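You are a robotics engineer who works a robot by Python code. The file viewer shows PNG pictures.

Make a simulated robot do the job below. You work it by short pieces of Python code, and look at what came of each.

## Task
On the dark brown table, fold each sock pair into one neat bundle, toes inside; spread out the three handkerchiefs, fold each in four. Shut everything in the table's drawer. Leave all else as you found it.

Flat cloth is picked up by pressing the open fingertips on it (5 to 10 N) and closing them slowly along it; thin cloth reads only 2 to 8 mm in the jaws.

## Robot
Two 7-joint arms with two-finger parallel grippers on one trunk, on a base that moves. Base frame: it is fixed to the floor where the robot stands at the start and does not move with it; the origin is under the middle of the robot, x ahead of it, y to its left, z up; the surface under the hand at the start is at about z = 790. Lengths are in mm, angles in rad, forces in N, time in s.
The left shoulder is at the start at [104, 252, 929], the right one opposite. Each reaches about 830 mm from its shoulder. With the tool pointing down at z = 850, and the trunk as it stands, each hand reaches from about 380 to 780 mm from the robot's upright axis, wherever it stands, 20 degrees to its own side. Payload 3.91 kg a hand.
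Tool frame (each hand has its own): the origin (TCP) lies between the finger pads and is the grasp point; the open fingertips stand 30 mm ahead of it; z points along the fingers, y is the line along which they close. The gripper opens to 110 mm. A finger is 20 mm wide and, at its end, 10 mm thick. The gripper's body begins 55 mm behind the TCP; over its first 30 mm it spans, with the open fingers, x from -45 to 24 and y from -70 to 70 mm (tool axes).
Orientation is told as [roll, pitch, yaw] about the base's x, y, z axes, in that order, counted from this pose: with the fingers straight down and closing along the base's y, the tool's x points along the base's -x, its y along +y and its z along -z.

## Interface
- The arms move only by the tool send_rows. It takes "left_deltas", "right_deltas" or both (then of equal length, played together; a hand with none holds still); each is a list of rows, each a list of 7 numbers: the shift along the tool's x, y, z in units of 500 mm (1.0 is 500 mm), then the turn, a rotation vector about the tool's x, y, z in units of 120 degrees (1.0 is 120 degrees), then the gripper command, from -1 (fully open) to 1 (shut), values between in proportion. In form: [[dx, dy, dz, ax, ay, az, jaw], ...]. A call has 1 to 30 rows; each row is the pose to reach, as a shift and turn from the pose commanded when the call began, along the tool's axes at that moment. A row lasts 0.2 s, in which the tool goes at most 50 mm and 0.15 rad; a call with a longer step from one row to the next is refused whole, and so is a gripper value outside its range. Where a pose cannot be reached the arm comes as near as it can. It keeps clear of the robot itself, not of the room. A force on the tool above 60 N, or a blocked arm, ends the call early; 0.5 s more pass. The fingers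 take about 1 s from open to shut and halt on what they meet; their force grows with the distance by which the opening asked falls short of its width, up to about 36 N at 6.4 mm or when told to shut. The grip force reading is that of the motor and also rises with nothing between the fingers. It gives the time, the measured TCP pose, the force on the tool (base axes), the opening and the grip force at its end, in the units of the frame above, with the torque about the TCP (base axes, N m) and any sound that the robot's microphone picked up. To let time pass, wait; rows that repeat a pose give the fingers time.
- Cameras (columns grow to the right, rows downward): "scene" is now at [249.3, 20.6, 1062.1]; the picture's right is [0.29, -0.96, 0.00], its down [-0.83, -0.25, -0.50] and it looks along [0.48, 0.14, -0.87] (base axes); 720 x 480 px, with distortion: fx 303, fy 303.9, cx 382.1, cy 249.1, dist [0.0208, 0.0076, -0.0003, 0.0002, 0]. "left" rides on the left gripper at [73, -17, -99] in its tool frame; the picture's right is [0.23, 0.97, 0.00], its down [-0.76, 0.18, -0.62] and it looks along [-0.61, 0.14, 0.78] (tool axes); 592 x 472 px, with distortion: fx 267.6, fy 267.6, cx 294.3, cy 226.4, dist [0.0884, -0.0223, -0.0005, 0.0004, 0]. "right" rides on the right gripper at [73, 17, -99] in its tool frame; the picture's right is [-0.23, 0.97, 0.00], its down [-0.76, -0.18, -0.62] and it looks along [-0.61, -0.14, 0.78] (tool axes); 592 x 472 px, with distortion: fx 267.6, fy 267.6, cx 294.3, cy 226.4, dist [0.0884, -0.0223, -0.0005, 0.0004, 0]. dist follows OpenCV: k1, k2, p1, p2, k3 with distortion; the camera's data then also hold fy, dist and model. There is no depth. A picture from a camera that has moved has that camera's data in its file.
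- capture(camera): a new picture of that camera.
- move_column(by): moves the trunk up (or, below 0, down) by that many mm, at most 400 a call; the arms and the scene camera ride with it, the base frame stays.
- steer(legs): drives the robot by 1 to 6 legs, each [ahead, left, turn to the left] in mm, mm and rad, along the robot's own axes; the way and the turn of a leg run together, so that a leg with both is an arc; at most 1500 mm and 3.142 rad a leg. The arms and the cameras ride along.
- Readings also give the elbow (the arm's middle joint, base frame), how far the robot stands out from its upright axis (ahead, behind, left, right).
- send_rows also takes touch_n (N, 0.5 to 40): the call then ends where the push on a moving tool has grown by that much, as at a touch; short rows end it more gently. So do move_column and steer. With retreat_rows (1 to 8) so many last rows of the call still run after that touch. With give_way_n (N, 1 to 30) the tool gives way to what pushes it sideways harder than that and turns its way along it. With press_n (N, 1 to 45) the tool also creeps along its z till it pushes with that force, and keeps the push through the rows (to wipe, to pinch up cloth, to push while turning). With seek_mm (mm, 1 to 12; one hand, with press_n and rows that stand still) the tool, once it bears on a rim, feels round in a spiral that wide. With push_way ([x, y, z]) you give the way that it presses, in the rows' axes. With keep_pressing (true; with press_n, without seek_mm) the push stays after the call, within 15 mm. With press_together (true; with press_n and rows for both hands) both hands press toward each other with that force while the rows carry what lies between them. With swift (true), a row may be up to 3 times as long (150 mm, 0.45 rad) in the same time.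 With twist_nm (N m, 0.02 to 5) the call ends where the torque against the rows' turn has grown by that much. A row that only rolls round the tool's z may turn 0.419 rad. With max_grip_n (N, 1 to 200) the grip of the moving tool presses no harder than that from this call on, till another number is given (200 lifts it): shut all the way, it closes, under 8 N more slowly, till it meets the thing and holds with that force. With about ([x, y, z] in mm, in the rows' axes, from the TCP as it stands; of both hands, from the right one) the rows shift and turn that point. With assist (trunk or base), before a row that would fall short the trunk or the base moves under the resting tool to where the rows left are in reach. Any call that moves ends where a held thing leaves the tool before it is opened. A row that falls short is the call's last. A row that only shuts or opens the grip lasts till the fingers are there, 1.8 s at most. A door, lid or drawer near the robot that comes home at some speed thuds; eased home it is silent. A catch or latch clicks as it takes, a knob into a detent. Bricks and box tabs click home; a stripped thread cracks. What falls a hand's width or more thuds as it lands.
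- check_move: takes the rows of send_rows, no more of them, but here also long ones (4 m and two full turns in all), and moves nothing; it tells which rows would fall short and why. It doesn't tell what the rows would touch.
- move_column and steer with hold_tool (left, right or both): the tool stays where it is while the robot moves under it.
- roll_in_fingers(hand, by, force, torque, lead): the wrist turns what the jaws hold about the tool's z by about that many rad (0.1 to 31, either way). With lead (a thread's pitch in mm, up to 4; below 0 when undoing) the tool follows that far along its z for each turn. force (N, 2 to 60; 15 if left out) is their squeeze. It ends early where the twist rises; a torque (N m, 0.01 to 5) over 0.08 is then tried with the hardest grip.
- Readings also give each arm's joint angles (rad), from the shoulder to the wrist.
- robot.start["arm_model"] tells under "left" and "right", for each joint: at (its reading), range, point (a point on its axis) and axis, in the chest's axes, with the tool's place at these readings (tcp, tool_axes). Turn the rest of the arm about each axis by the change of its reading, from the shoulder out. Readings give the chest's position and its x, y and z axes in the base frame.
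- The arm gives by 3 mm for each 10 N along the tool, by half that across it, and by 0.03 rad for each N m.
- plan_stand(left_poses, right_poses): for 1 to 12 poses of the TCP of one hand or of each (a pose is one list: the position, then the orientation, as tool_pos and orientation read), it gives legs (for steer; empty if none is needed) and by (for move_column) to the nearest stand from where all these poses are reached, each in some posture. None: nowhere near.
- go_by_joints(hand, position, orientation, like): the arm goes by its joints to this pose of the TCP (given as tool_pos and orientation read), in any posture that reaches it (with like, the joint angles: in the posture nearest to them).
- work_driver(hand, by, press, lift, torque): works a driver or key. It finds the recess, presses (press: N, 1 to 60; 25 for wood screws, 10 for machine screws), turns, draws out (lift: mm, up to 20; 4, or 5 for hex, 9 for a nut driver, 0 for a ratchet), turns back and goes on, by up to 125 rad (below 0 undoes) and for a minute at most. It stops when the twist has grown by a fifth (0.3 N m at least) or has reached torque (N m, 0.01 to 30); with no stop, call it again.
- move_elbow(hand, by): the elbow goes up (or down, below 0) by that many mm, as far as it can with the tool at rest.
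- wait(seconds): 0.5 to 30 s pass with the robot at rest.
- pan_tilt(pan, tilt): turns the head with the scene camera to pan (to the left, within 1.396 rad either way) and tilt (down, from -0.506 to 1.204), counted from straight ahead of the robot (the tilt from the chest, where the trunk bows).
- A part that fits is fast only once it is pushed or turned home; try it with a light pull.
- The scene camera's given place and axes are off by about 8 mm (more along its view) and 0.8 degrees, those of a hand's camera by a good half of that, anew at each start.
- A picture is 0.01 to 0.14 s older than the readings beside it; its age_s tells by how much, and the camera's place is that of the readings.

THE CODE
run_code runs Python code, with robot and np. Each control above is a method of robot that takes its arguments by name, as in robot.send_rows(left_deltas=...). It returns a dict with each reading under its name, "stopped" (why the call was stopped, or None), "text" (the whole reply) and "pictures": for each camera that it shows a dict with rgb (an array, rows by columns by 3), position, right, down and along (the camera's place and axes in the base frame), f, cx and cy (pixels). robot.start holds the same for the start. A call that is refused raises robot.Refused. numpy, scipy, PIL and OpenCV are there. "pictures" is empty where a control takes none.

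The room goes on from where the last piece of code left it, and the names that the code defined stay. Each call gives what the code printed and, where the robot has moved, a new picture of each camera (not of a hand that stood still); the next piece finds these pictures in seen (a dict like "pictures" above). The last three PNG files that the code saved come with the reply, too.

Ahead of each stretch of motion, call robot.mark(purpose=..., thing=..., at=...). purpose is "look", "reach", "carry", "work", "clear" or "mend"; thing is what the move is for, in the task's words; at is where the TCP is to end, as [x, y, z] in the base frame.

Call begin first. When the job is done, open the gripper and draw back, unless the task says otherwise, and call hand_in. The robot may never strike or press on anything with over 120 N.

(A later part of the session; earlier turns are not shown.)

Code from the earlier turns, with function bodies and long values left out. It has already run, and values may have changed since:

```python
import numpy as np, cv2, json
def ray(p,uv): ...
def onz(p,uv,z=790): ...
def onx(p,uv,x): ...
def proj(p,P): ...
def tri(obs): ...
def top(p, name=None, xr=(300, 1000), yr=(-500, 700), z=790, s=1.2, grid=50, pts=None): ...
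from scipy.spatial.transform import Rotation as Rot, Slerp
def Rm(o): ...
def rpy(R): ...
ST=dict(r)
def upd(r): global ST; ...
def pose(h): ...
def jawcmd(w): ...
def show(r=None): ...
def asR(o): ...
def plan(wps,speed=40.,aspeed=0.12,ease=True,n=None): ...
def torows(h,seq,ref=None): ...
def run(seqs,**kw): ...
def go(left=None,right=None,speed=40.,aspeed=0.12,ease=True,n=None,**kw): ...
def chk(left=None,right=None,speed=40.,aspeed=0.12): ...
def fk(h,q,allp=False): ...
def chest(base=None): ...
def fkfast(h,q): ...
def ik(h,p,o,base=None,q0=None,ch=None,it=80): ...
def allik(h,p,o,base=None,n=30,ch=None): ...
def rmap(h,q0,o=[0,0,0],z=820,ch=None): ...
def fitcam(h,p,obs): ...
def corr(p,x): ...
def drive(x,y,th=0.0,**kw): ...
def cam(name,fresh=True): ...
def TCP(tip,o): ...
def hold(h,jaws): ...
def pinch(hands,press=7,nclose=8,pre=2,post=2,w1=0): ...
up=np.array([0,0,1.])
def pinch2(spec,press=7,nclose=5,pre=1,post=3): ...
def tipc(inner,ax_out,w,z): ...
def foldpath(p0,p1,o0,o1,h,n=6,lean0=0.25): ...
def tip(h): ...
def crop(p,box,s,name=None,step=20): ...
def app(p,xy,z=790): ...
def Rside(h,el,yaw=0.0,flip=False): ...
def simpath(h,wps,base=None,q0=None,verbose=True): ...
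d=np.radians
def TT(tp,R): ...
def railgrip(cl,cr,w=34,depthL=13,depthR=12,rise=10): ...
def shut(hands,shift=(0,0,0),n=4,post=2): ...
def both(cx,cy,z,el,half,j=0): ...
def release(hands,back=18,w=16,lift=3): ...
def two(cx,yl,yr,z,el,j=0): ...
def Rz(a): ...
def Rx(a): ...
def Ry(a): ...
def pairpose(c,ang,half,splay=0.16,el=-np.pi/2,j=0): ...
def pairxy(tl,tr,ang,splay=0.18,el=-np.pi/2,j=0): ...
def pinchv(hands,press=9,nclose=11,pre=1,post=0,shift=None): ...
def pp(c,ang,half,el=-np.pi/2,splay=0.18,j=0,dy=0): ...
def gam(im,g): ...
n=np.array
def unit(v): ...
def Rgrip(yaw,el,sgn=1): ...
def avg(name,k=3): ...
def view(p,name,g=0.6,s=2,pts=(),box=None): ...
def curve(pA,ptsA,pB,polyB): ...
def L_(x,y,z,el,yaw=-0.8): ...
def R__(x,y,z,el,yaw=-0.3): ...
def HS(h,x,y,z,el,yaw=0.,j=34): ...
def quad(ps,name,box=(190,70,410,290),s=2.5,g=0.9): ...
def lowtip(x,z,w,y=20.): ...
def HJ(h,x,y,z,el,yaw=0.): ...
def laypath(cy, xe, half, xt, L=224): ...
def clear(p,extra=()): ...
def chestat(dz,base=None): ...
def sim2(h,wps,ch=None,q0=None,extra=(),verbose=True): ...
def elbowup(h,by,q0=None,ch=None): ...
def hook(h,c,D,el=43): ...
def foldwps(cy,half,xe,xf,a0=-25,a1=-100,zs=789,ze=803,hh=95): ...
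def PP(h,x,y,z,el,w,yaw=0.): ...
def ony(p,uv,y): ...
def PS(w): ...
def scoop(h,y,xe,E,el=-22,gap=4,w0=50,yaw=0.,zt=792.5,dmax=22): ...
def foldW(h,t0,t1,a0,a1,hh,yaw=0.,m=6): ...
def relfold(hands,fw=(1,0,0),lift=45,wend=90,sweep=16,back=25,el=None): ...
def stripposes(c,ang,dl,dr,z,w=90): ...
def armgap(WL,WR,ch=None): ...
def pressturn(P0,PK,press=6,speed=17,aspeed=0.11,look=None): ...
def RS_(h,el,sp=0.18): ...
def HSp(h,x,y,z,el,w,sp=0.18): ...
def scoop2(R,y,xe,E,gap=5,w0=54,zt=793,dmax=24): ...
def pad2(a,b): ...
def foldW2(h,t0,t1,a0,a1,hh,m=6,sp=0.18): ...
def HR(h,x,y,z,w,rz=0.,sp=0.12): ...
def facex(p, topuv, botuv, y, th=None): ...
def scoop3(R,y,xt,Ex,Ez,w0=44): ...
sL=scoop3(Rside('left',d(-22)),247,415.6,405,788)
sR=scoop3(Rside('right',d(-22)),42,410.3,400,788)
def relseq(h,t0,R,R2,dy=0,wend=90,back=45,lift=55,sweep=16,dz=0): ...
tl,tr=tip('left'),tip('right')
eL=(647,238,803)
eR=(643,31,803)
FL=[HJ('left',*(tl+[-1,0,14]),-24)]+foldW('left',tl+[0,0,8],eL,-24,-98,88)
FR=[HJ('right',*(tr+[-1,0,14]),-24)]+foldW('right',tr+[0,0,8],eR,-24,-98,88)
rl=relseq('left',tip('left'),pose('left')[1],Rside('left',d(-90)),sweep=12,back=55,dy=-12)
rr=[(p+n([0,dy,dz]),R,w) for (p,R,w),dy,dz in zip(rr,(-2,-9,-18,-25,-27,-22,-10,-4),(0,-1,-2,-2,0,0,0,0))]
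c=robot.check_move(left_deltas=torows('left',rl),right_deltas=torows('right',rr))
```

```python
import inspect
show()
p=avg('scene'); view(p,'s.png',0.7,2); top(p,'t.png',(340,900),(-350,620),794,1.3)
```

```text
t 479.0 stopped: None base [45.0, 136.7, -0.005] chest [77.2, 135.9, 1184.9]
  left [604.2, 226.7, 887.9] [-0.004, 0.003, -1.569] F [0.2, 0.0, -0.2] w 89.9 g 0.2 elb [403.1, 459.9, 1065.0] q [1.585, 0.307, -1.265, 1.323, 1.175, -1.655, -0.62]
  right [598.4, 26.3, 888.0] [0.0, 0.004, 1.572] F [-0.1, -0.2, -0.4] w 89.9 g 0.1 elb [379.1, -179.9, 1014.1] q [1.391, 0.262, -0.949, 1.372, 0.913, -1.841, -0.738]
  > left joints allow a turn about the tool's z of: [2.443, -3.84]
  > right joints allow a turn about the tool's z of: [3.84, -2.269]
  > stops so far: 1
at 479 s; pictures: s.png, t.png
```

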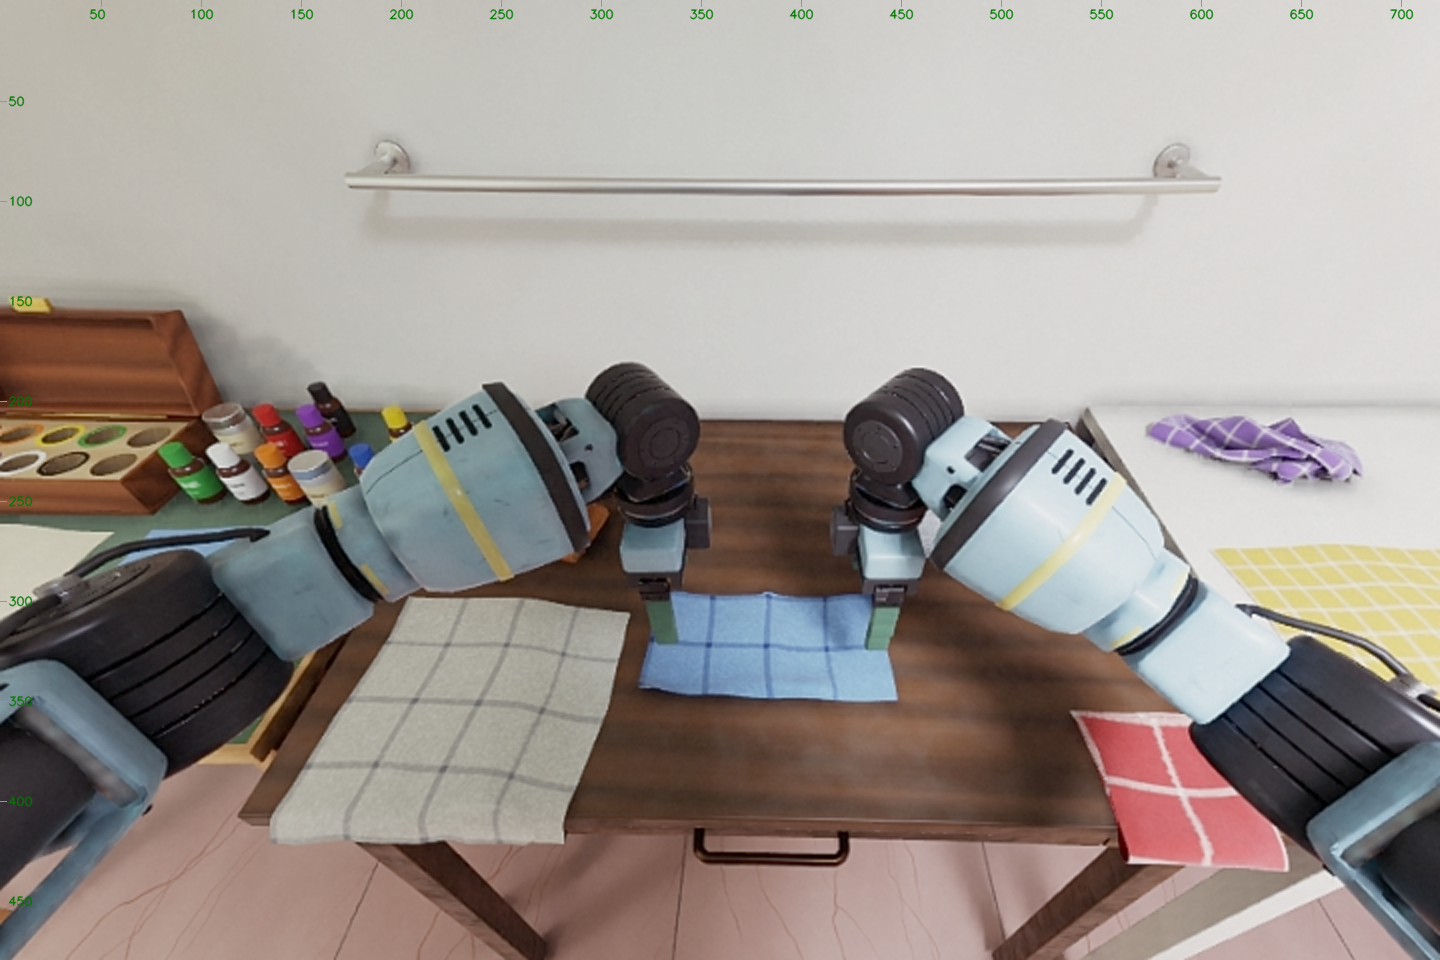

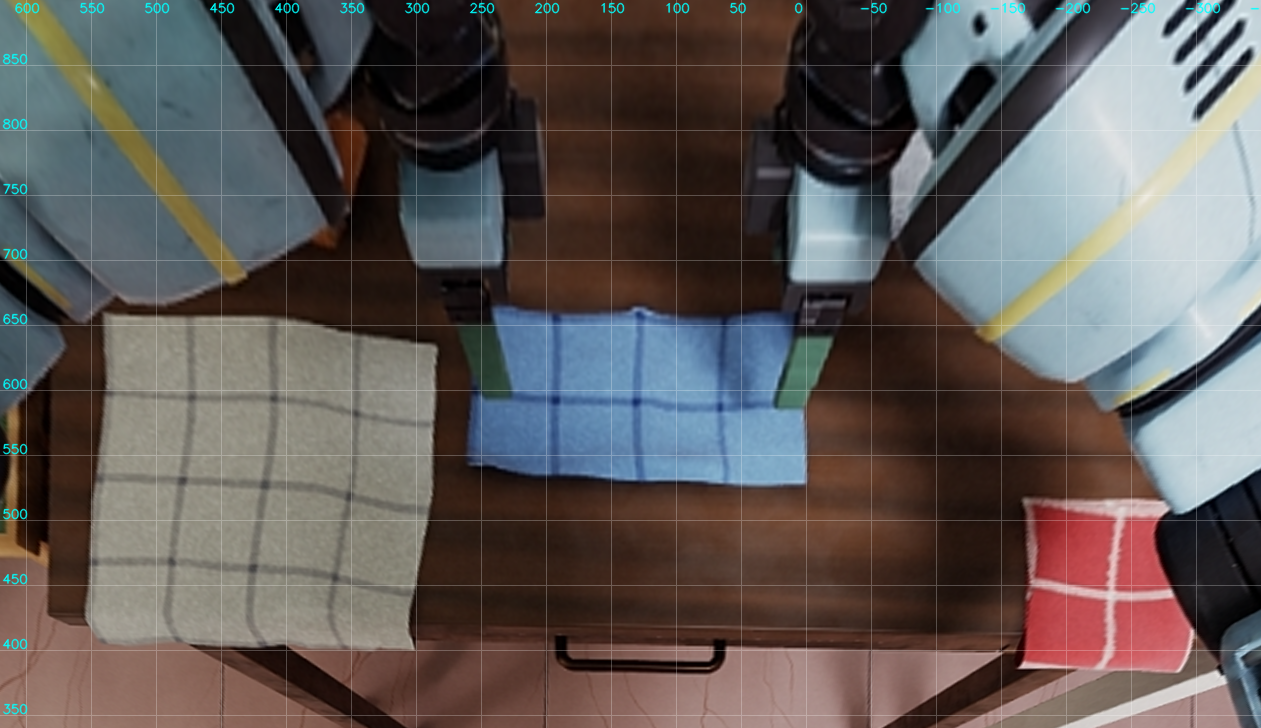

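```python
c0=(595,130); a0=-0.03; aT=np.pi/2-0.022
P0=stripposes(c0,a0,92,106,803)
keys=[((586,122),d(20)),((571,116),d(42)),((553,114),d(62)),((537,114),d(79)),((528,114),aT-0.03),((525,114),aT)]
PK=[stripposes(c,a,92,107.5,794) for c,a in keys]
WL=[P0[0]]+[a for a,b in PK]; WR=[P0[1]]+[b for a,b in PK]
print(armgap(WL,WR))
sim2('left',WL); sim2('right',WR)
c=chk(left=WL,right=WR,speed=25)
```

```text
[(198, 0), (200, 0), (198, 0), (179, 0), (151, 0), (137, 0), (134, 0)]
   left [598. 222. 833.] err 0.0 dq 0.03 q [ 1.51  0.29 -1.31  1.28  1.12 -1.56 -0.66] elb [ 395.  454. 1041.] wr [ 598.  222. 1023.] clr elb 250 fore 232
   left [555. 208. 824.] err 0.2 dq 0.1 q [ 1.43  0.32 -1.28  1.46  1.06 -1.6  -0.16] elb [ 381.  464. 1018.] wr [ 555.  209. 1014.] clr elb 229 fore 223
   left [509. 184. 824.] err 0.2 dq 0.1 q [ 1.35  0.3  -1.25  1.61  0.99 -1.68  0.34] elb [369. 459. 996.] wr [ 510.  185. 1014.] clr elb 210 fore 210
   left [472. 157. 824.] err 0.2 dq 0.09 q [ 1.27  0.25 -1.22  1.69  0.91 -1.76  0.78] elb [357. 441. 974.] wr [ 472.  157. 1014.] clr elb 192 fore 196
   left [447. 132. 824.] err 0.2 dq 0.09 q [ 1.21  0.18 -1.2   1.72  0.84 -1.82  1.12] elb [346. 418. 957.] wr [ 447.  132. 1014.] clr elb 179 fore 186
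   left [436. 119. 824.] err 0.1 dq 0.08 q [ 1.18  0.14 -1.19  1.72  0.8  -1.85  1.27] elb [341. 405. 949.] wr [ 436.  119. 1014.] clr elb 174 fore 183
   left [433. 116. 824.] err 0.0 dq 0.03 q [ 1.17  0.13 -1.19  1.73  0.8  -1.86  1.3 ] elb [339. 402. 947.] wr [ 433.  116. 1014.] clr elb 173 fore 182
   right [592.  24. 833.] err 0.0 dq 0.04 q [ 1.31  0.27 -0.98  1.34  0.86 -1.74 -0.73] elb [ 364. -182.  991.] wr [ 592.   24. 1023.] clr elb 206 fore 209
   right [623.  21. 824.] err 0.3 dq 0.09 q [ 1.39  0.23 -1.04  1.15  0.91 -1.64 -1.18] elb [ 379. -168. 1011.] wr [ 623.   21. 1014.] clr elb 209 fore 212
   right [643.  36. 824.] err 0.3 dq 0.09 q [ 1.46  0.16 -1.1   0.99  0.95 -1.58 -1.6 ] elb [ 392. -144. 1028.] wr [ 643.   36. 1014.] clr elb 225 fore 223
   right [648.  64. 824.] err 0.2 dq 0.07 q [ 1.5   0.08 -1.16  0.88  0.99 -1.54 -1.94] elb [ 399. -117. 1039.] wr [ 648.   64. 1014.] clr elb 240 fore 223
   right [643.  93. 824.] err 0.2 dq 0.07 q [ 1.52  0.02 -1.2   0.84  1.01 -1.52 -2.2 ] elb [ 400.  -95. 1044.] wr [ 642.   94. 1014.] clr elb 249 fore 223
   right [635. 108. 824.] err 0.1 dq 0.05 q [ 1.52 -0.   -1.22  0.85  1.01 -1.52 -2.31] elb [ 400.  -89. 1044.] wr [ 635.  108. 1014.] clr elb 253 fore 223
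   right [632. 112. 824.] err 0.0 dq 0.02 q [ 1.52 -0.   -1.22  0.86  1.02 -1.53 -2.33] elb [ 399.  -88. 1044.] wr [ 632.  112. 1014.] clr elb 253 fore 223
18 rows: every row is in reach
at 479 s; pictures: scene
```

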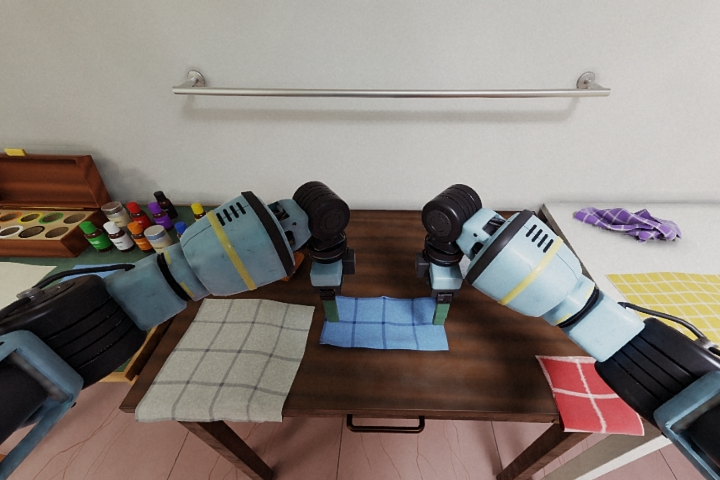

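```python
robot.mark(purpose='work',thing='blue handkerchief',at=[float(v) for v in PK[-1][0][0]])
r=pressturn(P0,PK); show()
p=avg('scene'); view(p,'s.png',0.7,2); top(p,'t.png',(340,760),(-100,340),794,2.2)
```

```text
pressed None [598.1 221.2 793.5] [592.   24.3 794.1] [0.0, -0.2, 1.7] [-0.1, -0.6, 1.5]
t 485.1 stopped: None base [45.0, 136.7, -0.005] chest [76.3, 136.0, 1184.7]
  left [433.6, 115.8, 823.1] [0.005, -0.002, -0.021] F [1.6, 1.0, 6.2] w 90.1 g 0.5 elb [330.9, 395.9, 939.1] q [1.136, 0.112, -1.148, 1.717, 0.749, -1.888, 1.267]
  right [632.7, 110.9, 823.9] [0.002, 0.003, 3.119] F [1.0, -2.0, 6.0] w 89.9 g 0.5 elb [397.8, -88.1, 1041.2] q [1.51, -0.007, -1.197, 0.86, 0.988, -1.532, -2.334]
  > left joints allow a turn about the tool's z of: [4.538, -1.92]
  > right joints allow a turn about the tool's z of: [5.585, -0.698]
  > stops so far: 1
at 485 s; pictures: scene, right, left, s.png, t.png
```

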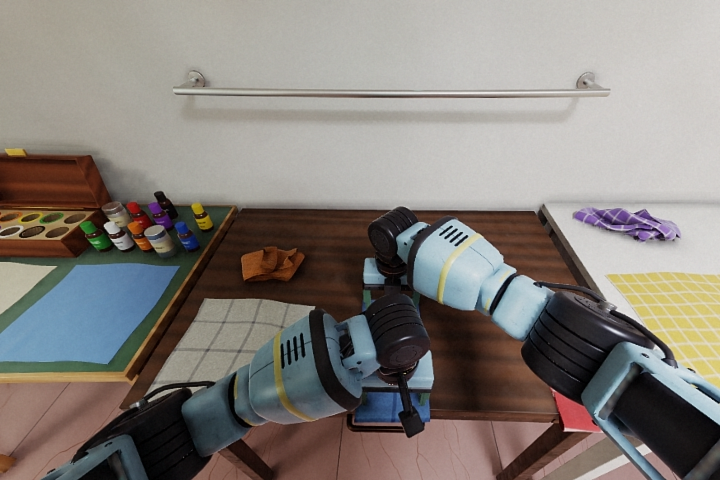

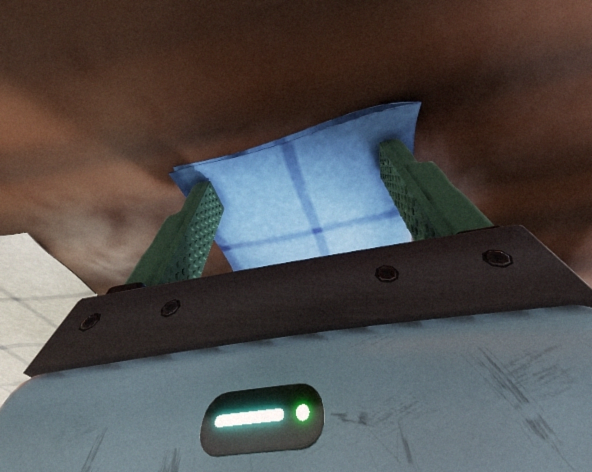

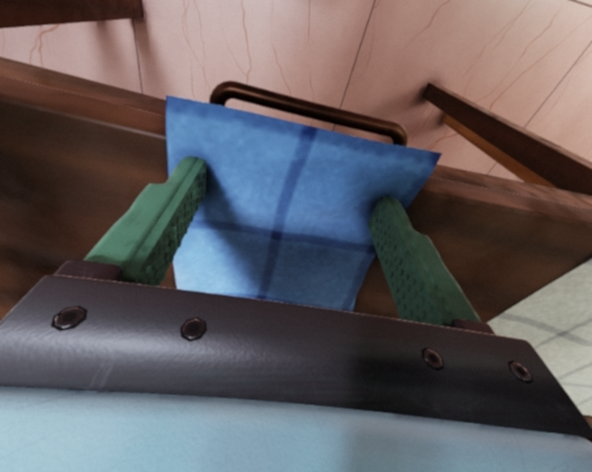

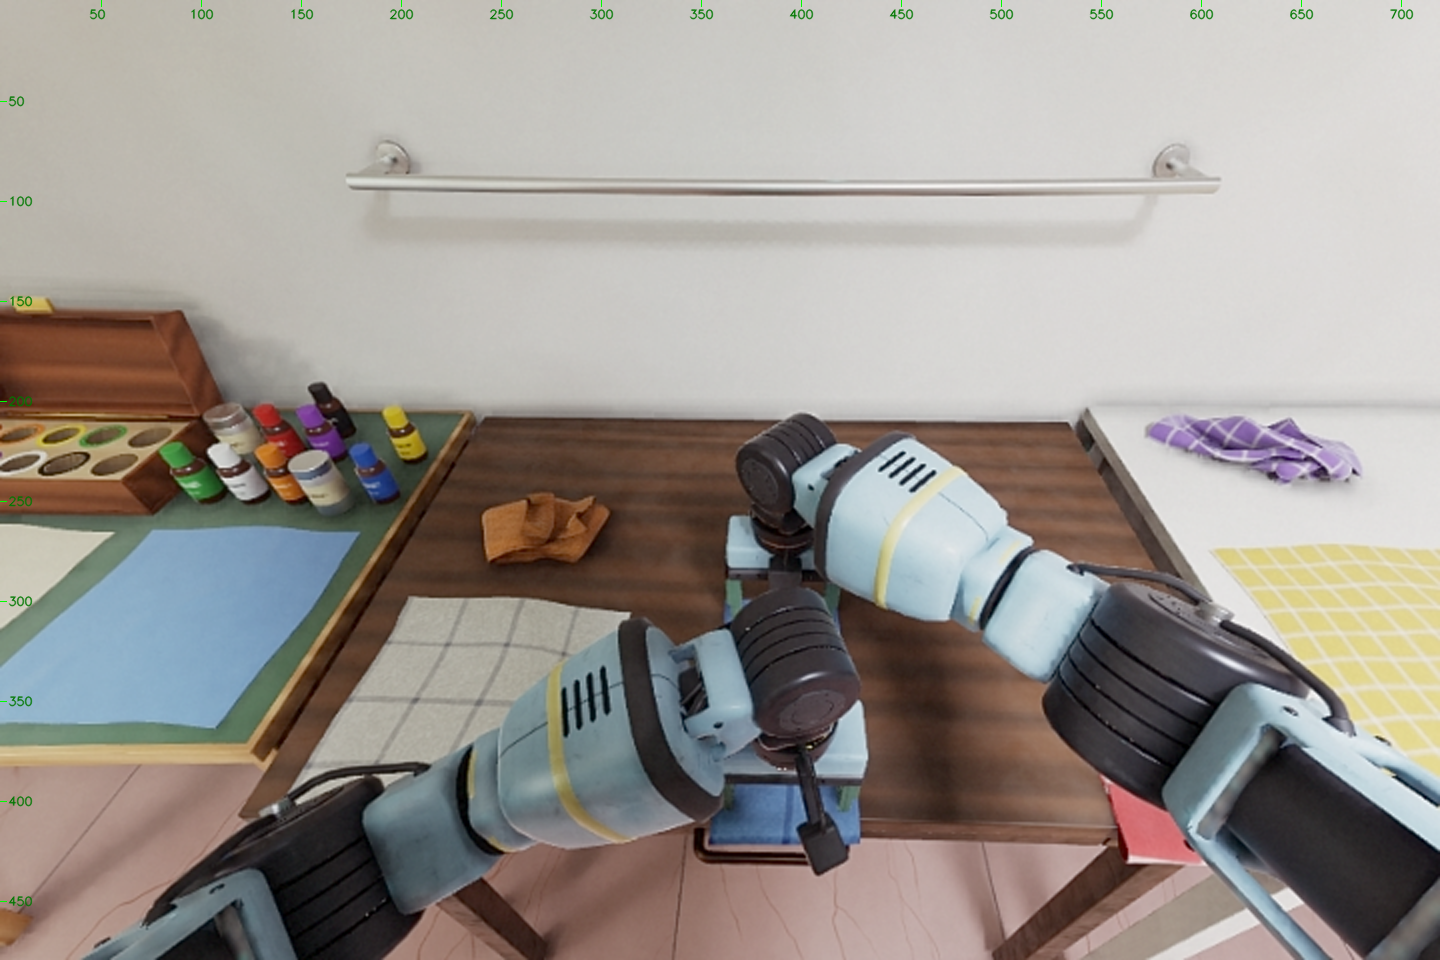

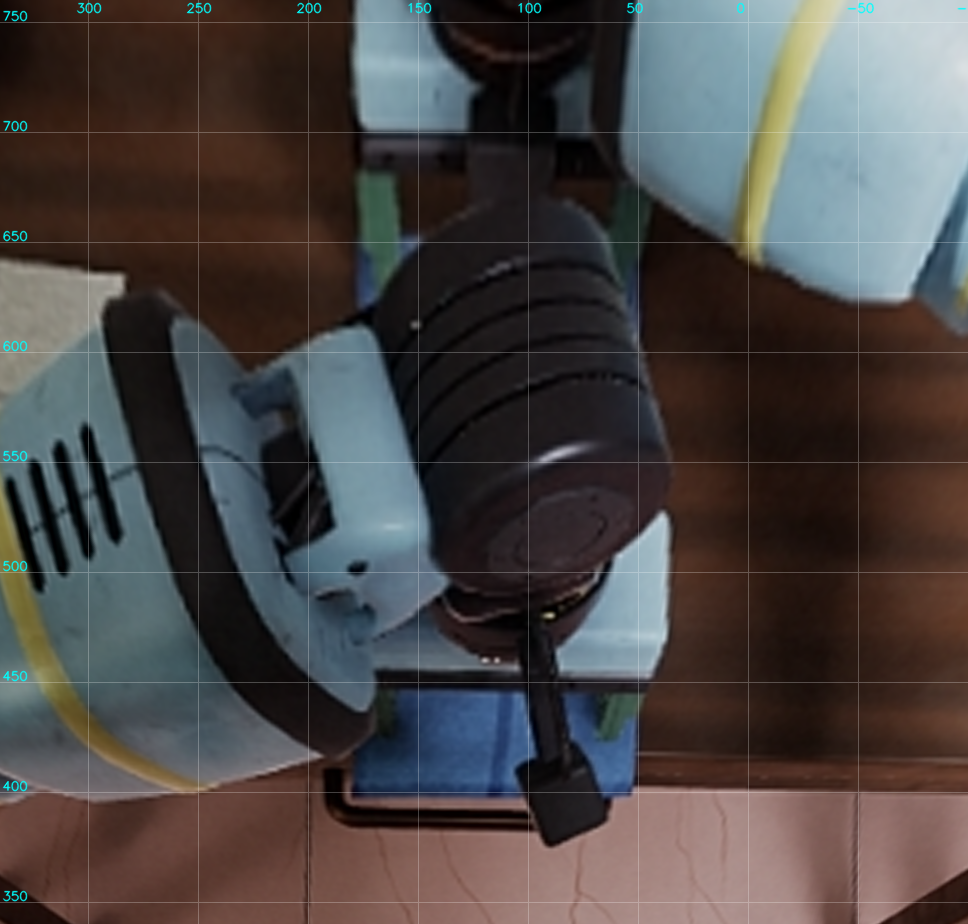

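```python
edge=lambda y:float(np.interp(y,[-329,-130,122,392,580],[407.5,411.3,416.7,422.8,428.2]))
def tohover(yc,doit=True):
    (pl,Rl),(pr,Rr)=pose('left'),pose('right'); tl,tr=tip('left'),tip('right'); xe=edge(yc)
    R1=Rz(0.7)@Rside('left',d(-72)); R2=Rz(0.8)@Rside('right',d(-80))
    WL=[(pl+up*22,Rl,90),(TT([xe+0,yc+42,850],R1),R1,75),HSp('left',xe-38,yc+52,845,-42,58,0.2),HSp('left',xe-35,yc+45,792,-22,54)]
    WR=[(pr+up*22,Rr,90),(TT([xe+150,yc-62,855],R2),R2,75),HSp('right',xe-22,yc-56,845,-42,58,0.2),HSp('right',xe-35,yc-45,792,-22,54)]
    return WL,WR
WL,WR=tohover(116)
print(armgap(WL,WR)); sim2('left',WL); sim2('right',WR)
c=chk(left=WL,right=WR,speed=36)
```

```text
[(135, 0), (189, 0), (151, 0), (128, 0)]
   left [434. 116. 845.] err 0.2 dq 0.03 q [ 1.16  0.1  -1.12  1.75  0.78 -1.94  1.29] elb [337. 394. 945.] wr [ 433.  115. 1035.] clr elb 171 fore 183
   left [409. 152. 879.] err 0.3 dq 0.05 q [ 1.48  0.19 -1.5   1.98  0.9  -1.97  0.81] elb [ 391.  420. 1023.] wr [ 365.  114. 1059.] clr elb 174 fore 190
   left [357. 174. 865.] err 0.0 dq 0.08 q [ 1.64  0.27 -2.14  2.41  0.1  -1.8   0.61] elb [ 402.  451. 1057.] wr [218. 212. 989.] clr elb 235 fore 245
   left [354. 166. 803.] err 0.0 dq 0.13 q [ 1.43  0.15 -2.35  2.12 -0.36 -1.97  0.62] elb [371. 414. 989.] wr [181. 200. 873.] clr elb 203 fore 192
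   right [633. 111. 846.] err 0.1 dq 0.03 q [ 1.53  0.01 -1.19  0.91  1.   -1.58 -2.31] elb [ 401.  -93. 1049.] wr [ 632.  111. 1036.] clr elb 254 fore 233
   right [563.  50. 885.] err 0.3 dq 0.11 q [ 1.32  0.36 -0.99  1.64  0.93 -1.7  -1.38] elb [ 358. -211.  997.] wr [ 540.   27. 1072.] clr elb 213 fore 228
   right [373.  54. 865.] err 0.0 dq 0.14 q [ 0.63  0.56 -1.18  2.47 -0.29 -1.54 -0.41] elb [ 172. -269.  891.] wr [234.  16. 989.] clr elb 173 fore 206
   right [354.  66. 803.] err 0.0 dq 0.14 q [ 0.47  0.57 -1.36  2.18 -0.96 -1.26 -0.13] elb [ 123. -271.  883.] wr [181.  32. 873.] clr elb 232 fore 248
23 rows: every row is in reach
at 485 s; pictures: scene
```

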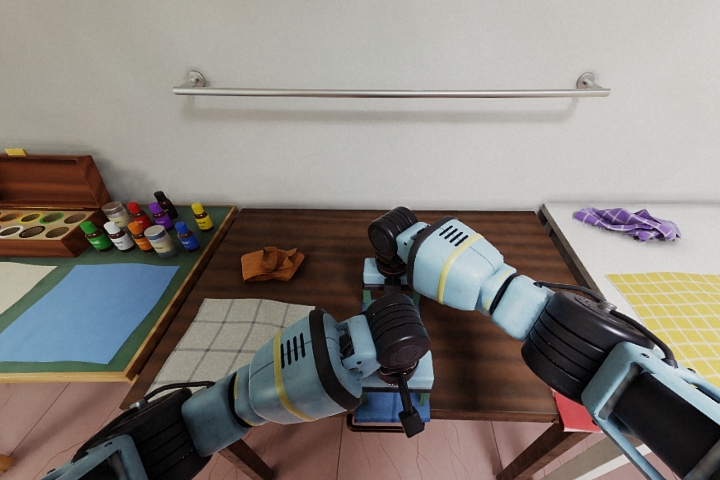

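```python
robot.mark(purpose='reach',thing='blue handkerchief',at=[float(v) for v in WL[-1][0]])
r=go(left=WL,right=WR,speed=36); show()
p=avg('scene'); top(p,'t.png',(340,720),(-60,300),794,2.6)
pl=avg('left'); pr=avg('right'); view(pl,'l.png',0.7,2); view(pr,'r.png',0.7,2)
```

```text
t 490.1 stopped: None base [45.0, 136.7, -0.005] chest [76.7, 136.1, 1185.0]
  left [353.3, 166.4, 800.3] [1.194, -0.077, -1.738] F [-0.1, 0.1, -0.2] w 54.0 g 0.0 elb [385.0, 385.0, 1009.1] q [1.504, 0.054, -2.45, 2.107, -0.251, -2.004, 0.77]
  right [352.9, 67.1, 801.2] [-1.19, -0.077, 1.738] F [1.7, 1.7, 0.5] w 53.8 g 0.1 elb [121.9, -271.2, 883.1] q [0.468, 0.569, -1.363, 2.176, -0.962, -1.251, -0.117]
  > left joints allow a turn about the tool's z of: [3.84, -3.316]
  > right joints allow a turn about the tool's z of: [2.269, -3.84]
  > stops so far: 1
at 490 s; pictures: scene, right, left, t.png, l.png, r.png
```

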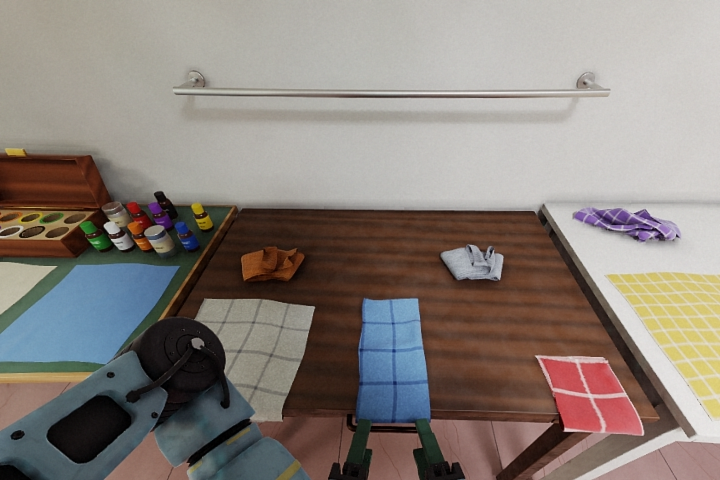

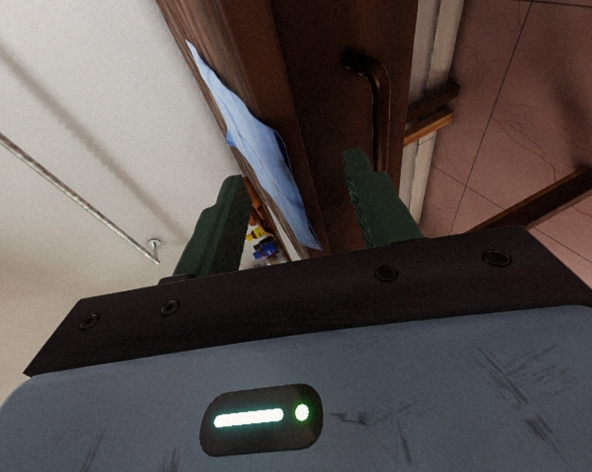

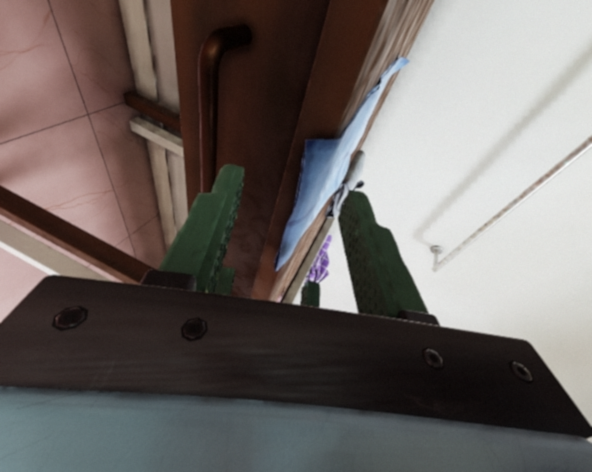

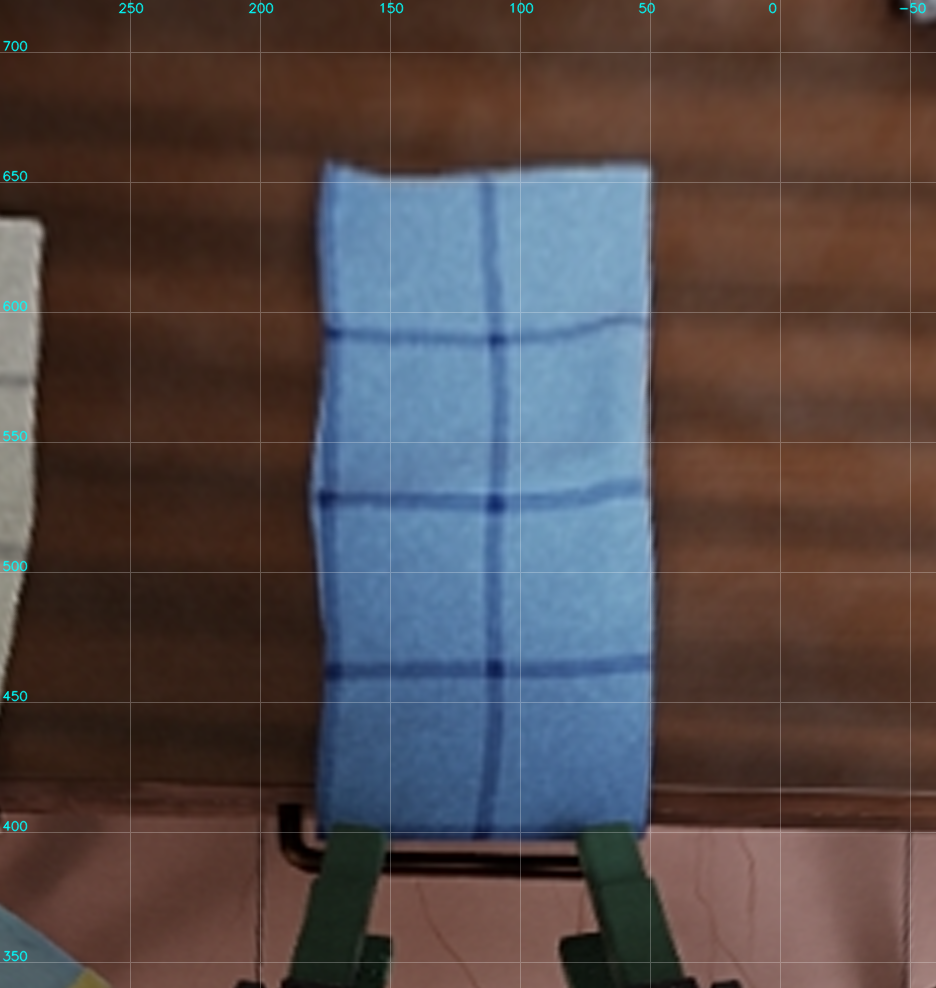

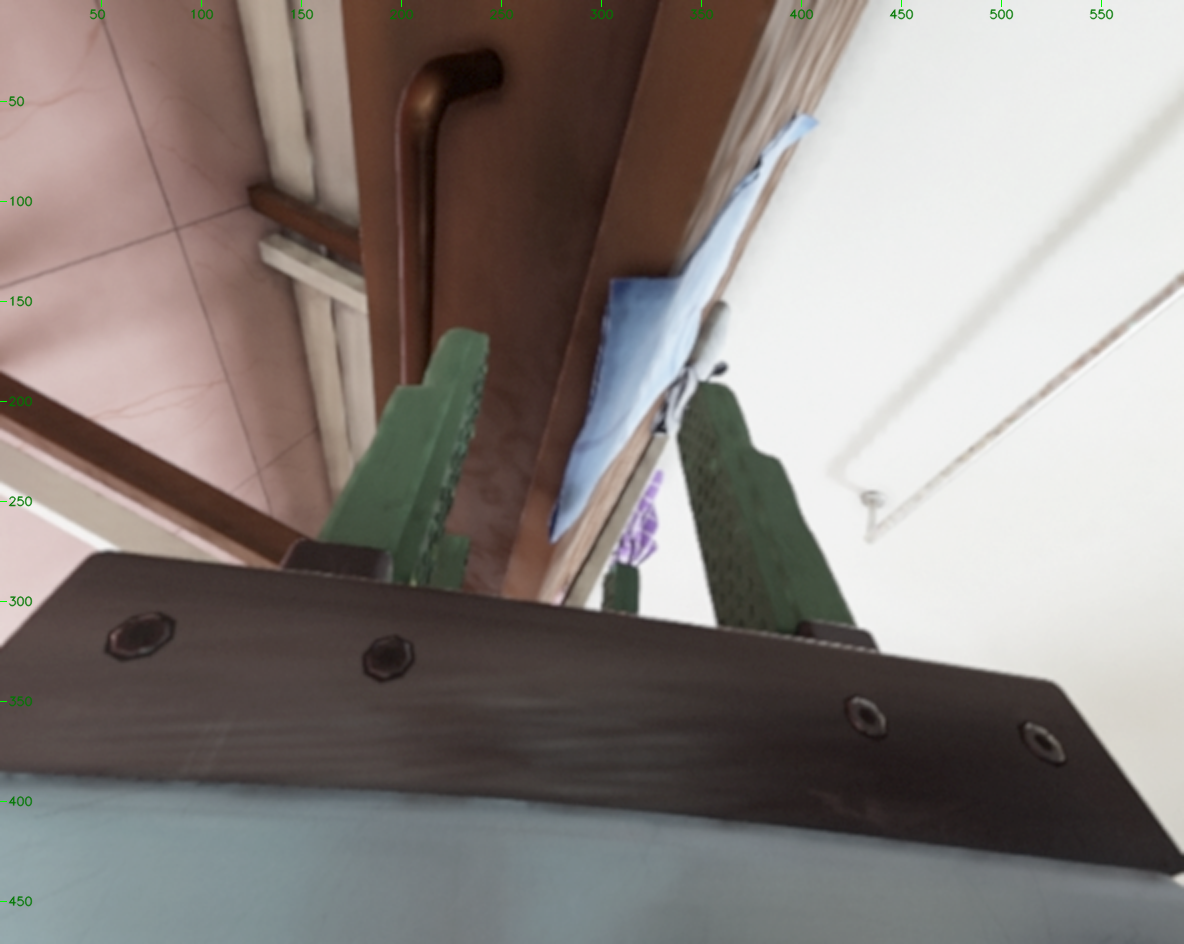

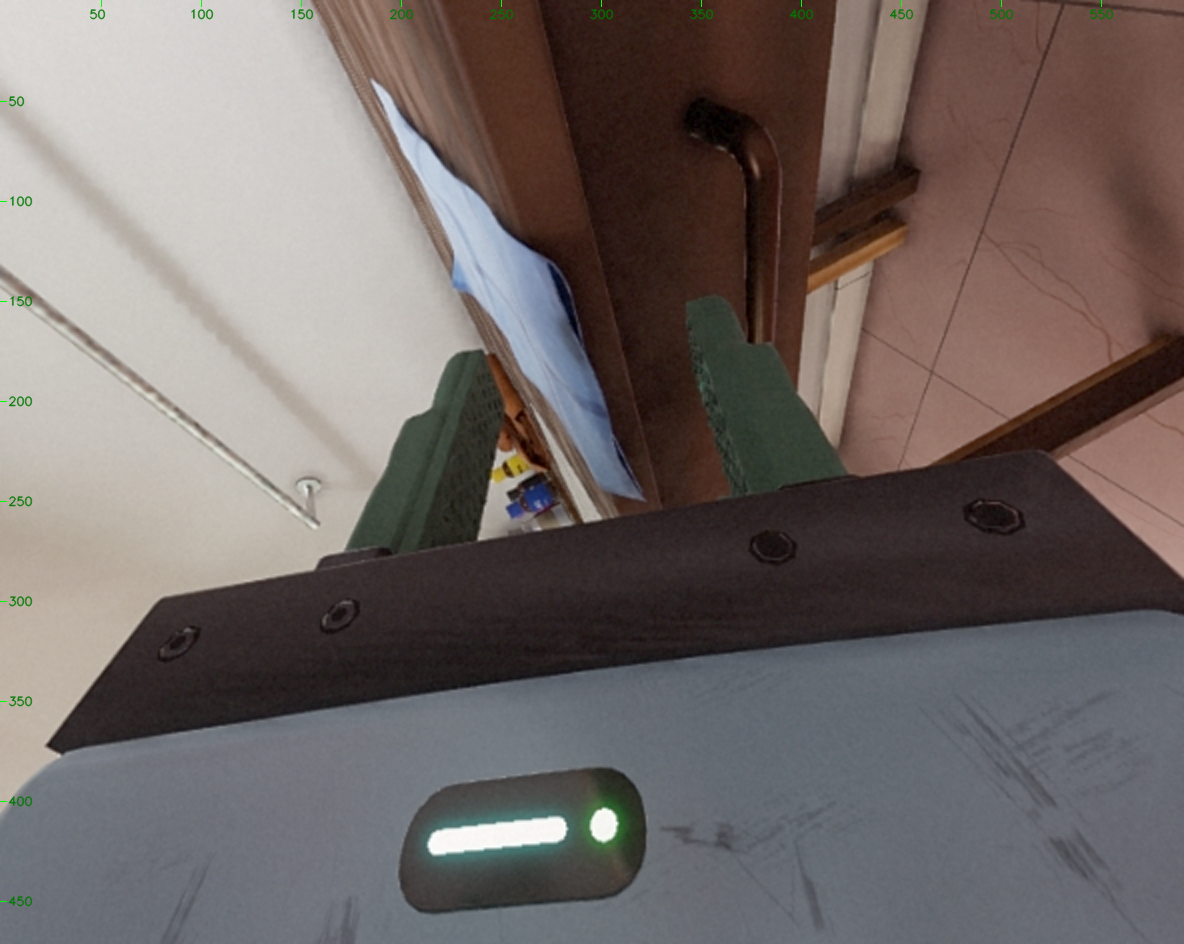

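```python
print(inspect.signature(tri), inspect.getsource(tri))
print(tri([(pl,(305,139.5)),(pr,(322,249.5))]) if True else 0)
```

```text
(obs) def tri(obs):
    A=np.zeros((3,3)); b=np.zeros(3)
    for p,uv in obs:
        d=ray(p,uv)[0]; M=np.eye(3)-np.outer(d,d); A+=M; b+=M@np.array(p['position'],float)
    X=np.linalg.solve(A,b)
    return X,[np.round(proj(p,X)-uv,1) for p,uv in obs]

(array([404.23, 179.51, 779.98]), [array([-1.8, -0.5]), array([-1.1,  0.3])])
at 490 s; pictures: none, as the robot has not moved
```

```python
print(tri([(pl,(275.5,270.5)),(pr,(276,131))]))
print(tip('left'),tip('right'))
for y in (70,115,160):
    print(y, 'scene', onz(p,proj(p,[397,y,794]),783))
a=scoop2(RS_('left',-22),161,edge(161),(403,782),gap=6); b=scoop2(RS_('right',-22),71,edge(71),(400,787),gap=6)
a,b=pad2(a,b)
def lowtip(w):
    P,R,j=w; nn=R[:,1] if R[2,1]<0 else -R[:,1]; t=P+30*R[:,2]; return (t+nn*j/2).round(1),(t-nn*j/2).round(1),round(j,1)
for u,v in zip(a,b): print(lowtip(u),lowtip(v))
```

```text
(array([400.91,  54.98, 788.33]), [array([-1.6, -0.4]), array([-2.5,  0.9])])
[380.67 160.92 789.29] [380.22  72.58 790.08]
70 scene [400.49  68.77 783.  ]
115 scene [400.49 114.66 783.  ]
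160 scene [400.5  160.54 783.  ]
(array([405. , 161. , 771.5]), array([423., 161., 816.]), 48) (array([402.,  71., 772.]), array([420. ,  71. , 816.5]), 48)
(array([410.6, 161. , 772.5]), array([423.2, 161. , 803.9]), np.float64(33.8)) (array([408.6,  71. , 773. ]), array([421.1,  71. , 803.9]), np.float64(33.3))
(array([411.6, 161. , 778.5]), array([420.7, 161. , 801. ]), np.float64(24.2)) (array([409.6,  71. , 783.1]), array([416.8,  71. , 801. ]), np.float64(19.3))
(array([410.3, 161. , 781.5]), array([418.5, 161. , 802. ]), np.float64(22.1)) (array([409.6,  71. , 783.1]), array([416.8,  71. , 801. ]), np.float64(19.3))
(array([409. , 161. , 784.8]), array([416., 161., 802.]), np.float64(18.6)) (array([409.3,  71. , 785.7]), array([415.9,  71. , 802. ]), np.float64(17.6))
(array([408.4, 161. , 788.2]), array([414., 161., 802.]), np.float64(14.9)) (array([409. ,  71. , 788.4]), array([414.5,  71. , 802. ]), np.float64(14.7))
(array([408.5, 161. , 791.7]), array([413.8, 161. , 804.7]), 14) (array([409.1,  71. , 791.1]), array([414.4,  71. , 804.1]), 14)
(array([408.5, 161. , 793.2]), array([411.2, 161. , 799.7]), 7) (array([409.1,  71. , 792.6]), array([411.7,  71. , 799.1]), 7)
(array([408.5, 161. , 794.7]), array([408.5, 161. , 794.7]), 0) (array([409.1,  71. , 794.1]), array([409.1,  71. , 794.1]), 0)
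(array([408.5, 161. , 794.7]), array([408.5, 161. , 794.7]), 0) (array([409.1,  71. , 794.1]), array([409.1,  71. , 794.1]), 0)
(array([408.5, 161. , 794.7]), array([408.5, 161. , 794.7]), 0) (array([409.1,  71. , 794.1]), array([409.1,  71. , 794.1]), 0)
at 490 s; pictures: none, as the robot has not moved
```

```python
def scoop4(R,y,xe,E,gap=5.5):
    a=np.arcsin(-R[2,2]/np.hypot(R[0,2],R[2,2])); nn=R[:,1] if R[2,1]<0 else -R[:,1]; xt=xe-gap
    zc=E[1]-(xt-E[0])*np.tan(a); zl=min(zc-7,773)
    P=[(xt-11,zl,44),(xt-1,zl+1,(807-zl)/np.cos(a)),(xt,zc-1,(807-zc)/np.cos(a)),(xt,(zc+790)/2+1,21),(xt,790.5,15),(xt,794.5,7),(xt,797.5,0),(xt,797.5,0),(xt,797.5,0)]
    return [(TT(n([x,y,z])-nn*w/2,R),R,w) for x,z,w in P]
a=scoop4(RS_('left',-22),160,edge(160),(403,781)); b=scoop4(RS_('right',-22),70,edge(70),(400,787))
for u,v in zip(a,b): print(lowtip(u),lowtip(v))
robot.mark(purpose='reach',thing='blue handkerchief',at=[float(v) for v in a[-1][0]])
r=run({'left':a[:4],'right':b[:4]},touch_n=6); print(r['stopped'],tip('left'),tip('right'),ST['left_force'],ST['right_force'])
if not r['stopped']:
    r=run({'left':a[4:],'right':b[4:]})
show()
p=avg('scene'); top(p,'t.png',(340,720),(-60,300),794,2.6)
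pl=avg('left'); pr=avg('right'); view(pl,'l.png',0.7,4,box=(200,80,440,300)); view(pr,'r.png',0.7,4,box=(160,60,400,280))
```

```text
(array([401.1, 160. , 770.3]), array([417.5, 160. , 811.1]), 44) (array([399.1,  70. , 773. ]), array([415.6,  70. , 813.8]), 44)
(array([411.1, 160. , 771.3]), array([425.9, 160. , 808. ]), np.float64(39.5)) (array([409.1,  70. , 774. ]), array([422.8,  70. , 808. ]), np.float64(36.7))
(array([412.1, 160. , 776.3]), array([424., 160., 806.]), np.float64(32.0)) (array([410.1,  70. , 781.9]), array([419.8,  70. , 806. ]), np.float64(26.0))
(array([412.1, 160. , 784.7]), array([419.9, 160. , 804.1]), 21) (array([410.1,  70. , 787.5]), array([418. ,  70. , 806.9]), 21)
(array([412.1, 160. , 790.5]), array([417.7, 160. , 804.4]), 15) (array([410.1,  70. , 790.5]), array([415.7,  70. , 804.4]), 15)
(array([412.1, 160. , 794.5]), array([414.7, 160. , 801. ]), 7) (array([410.1,  70. , 794.5]), array([412.7,  70. , 801. ]), 7)
(array([412.1, 160. , 797.5]), array([412.1, 160. , 797.5]), 0) (array([410.1,  70. , 797.5]), array([410.1,  70. , 797.5]), 0)
(array([412.1, 160. , 797.5]), array([412.1, 160. , 797.5]), 0) (array([410.1,  70. , 797.5]), array([410.1,  70. , 797.5]), 0)
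(array([412.1, 160. , 797.5]), array([412.1, 160. , 797.5]), 0) (array([410.1,  70. , 797.5]), array([410.1,  70. , 797.5]), 0)
None [416.63 159.82 793.82] [414.61  69.36 796.24] [0.0, 0.4, 0.1] [1.9, 1.5, 0.2]
t 493.5 stopped: None base [45.0, 136.7, -0.005] chest [77.0, 135.7, 1184.7]
  left [384.3, 165.9, 809.0] [1.197, -0.065, -1.74] F [-0.1, -0.1, 0.4] w 2.1 g 35.9 elb [365.0, 444.1, 987.0] q [1.405, 0.244, -2.238, 2.101, -0.417, -1.848, 0.504]
  right [383.1, 64.7, 809.8] [-1.187, -0.068, 1.737] F [1.7, 1.6, 0.1] w 2.1 g 25.0 elb [140.9, -270.0, 883.9] q [0.529, 0.564, -1.319, 2.178, -0.866, -1.239, -0.162]
  > left joints allow a turn about the tool's z of: [4.014, -3.491]
  > right joints allow a turn about the tool's z of: [2.443, -3.84]
  > stops so far: 1
at 494 s; pictures: scene, right, left, t.png, l.png, r.png
```

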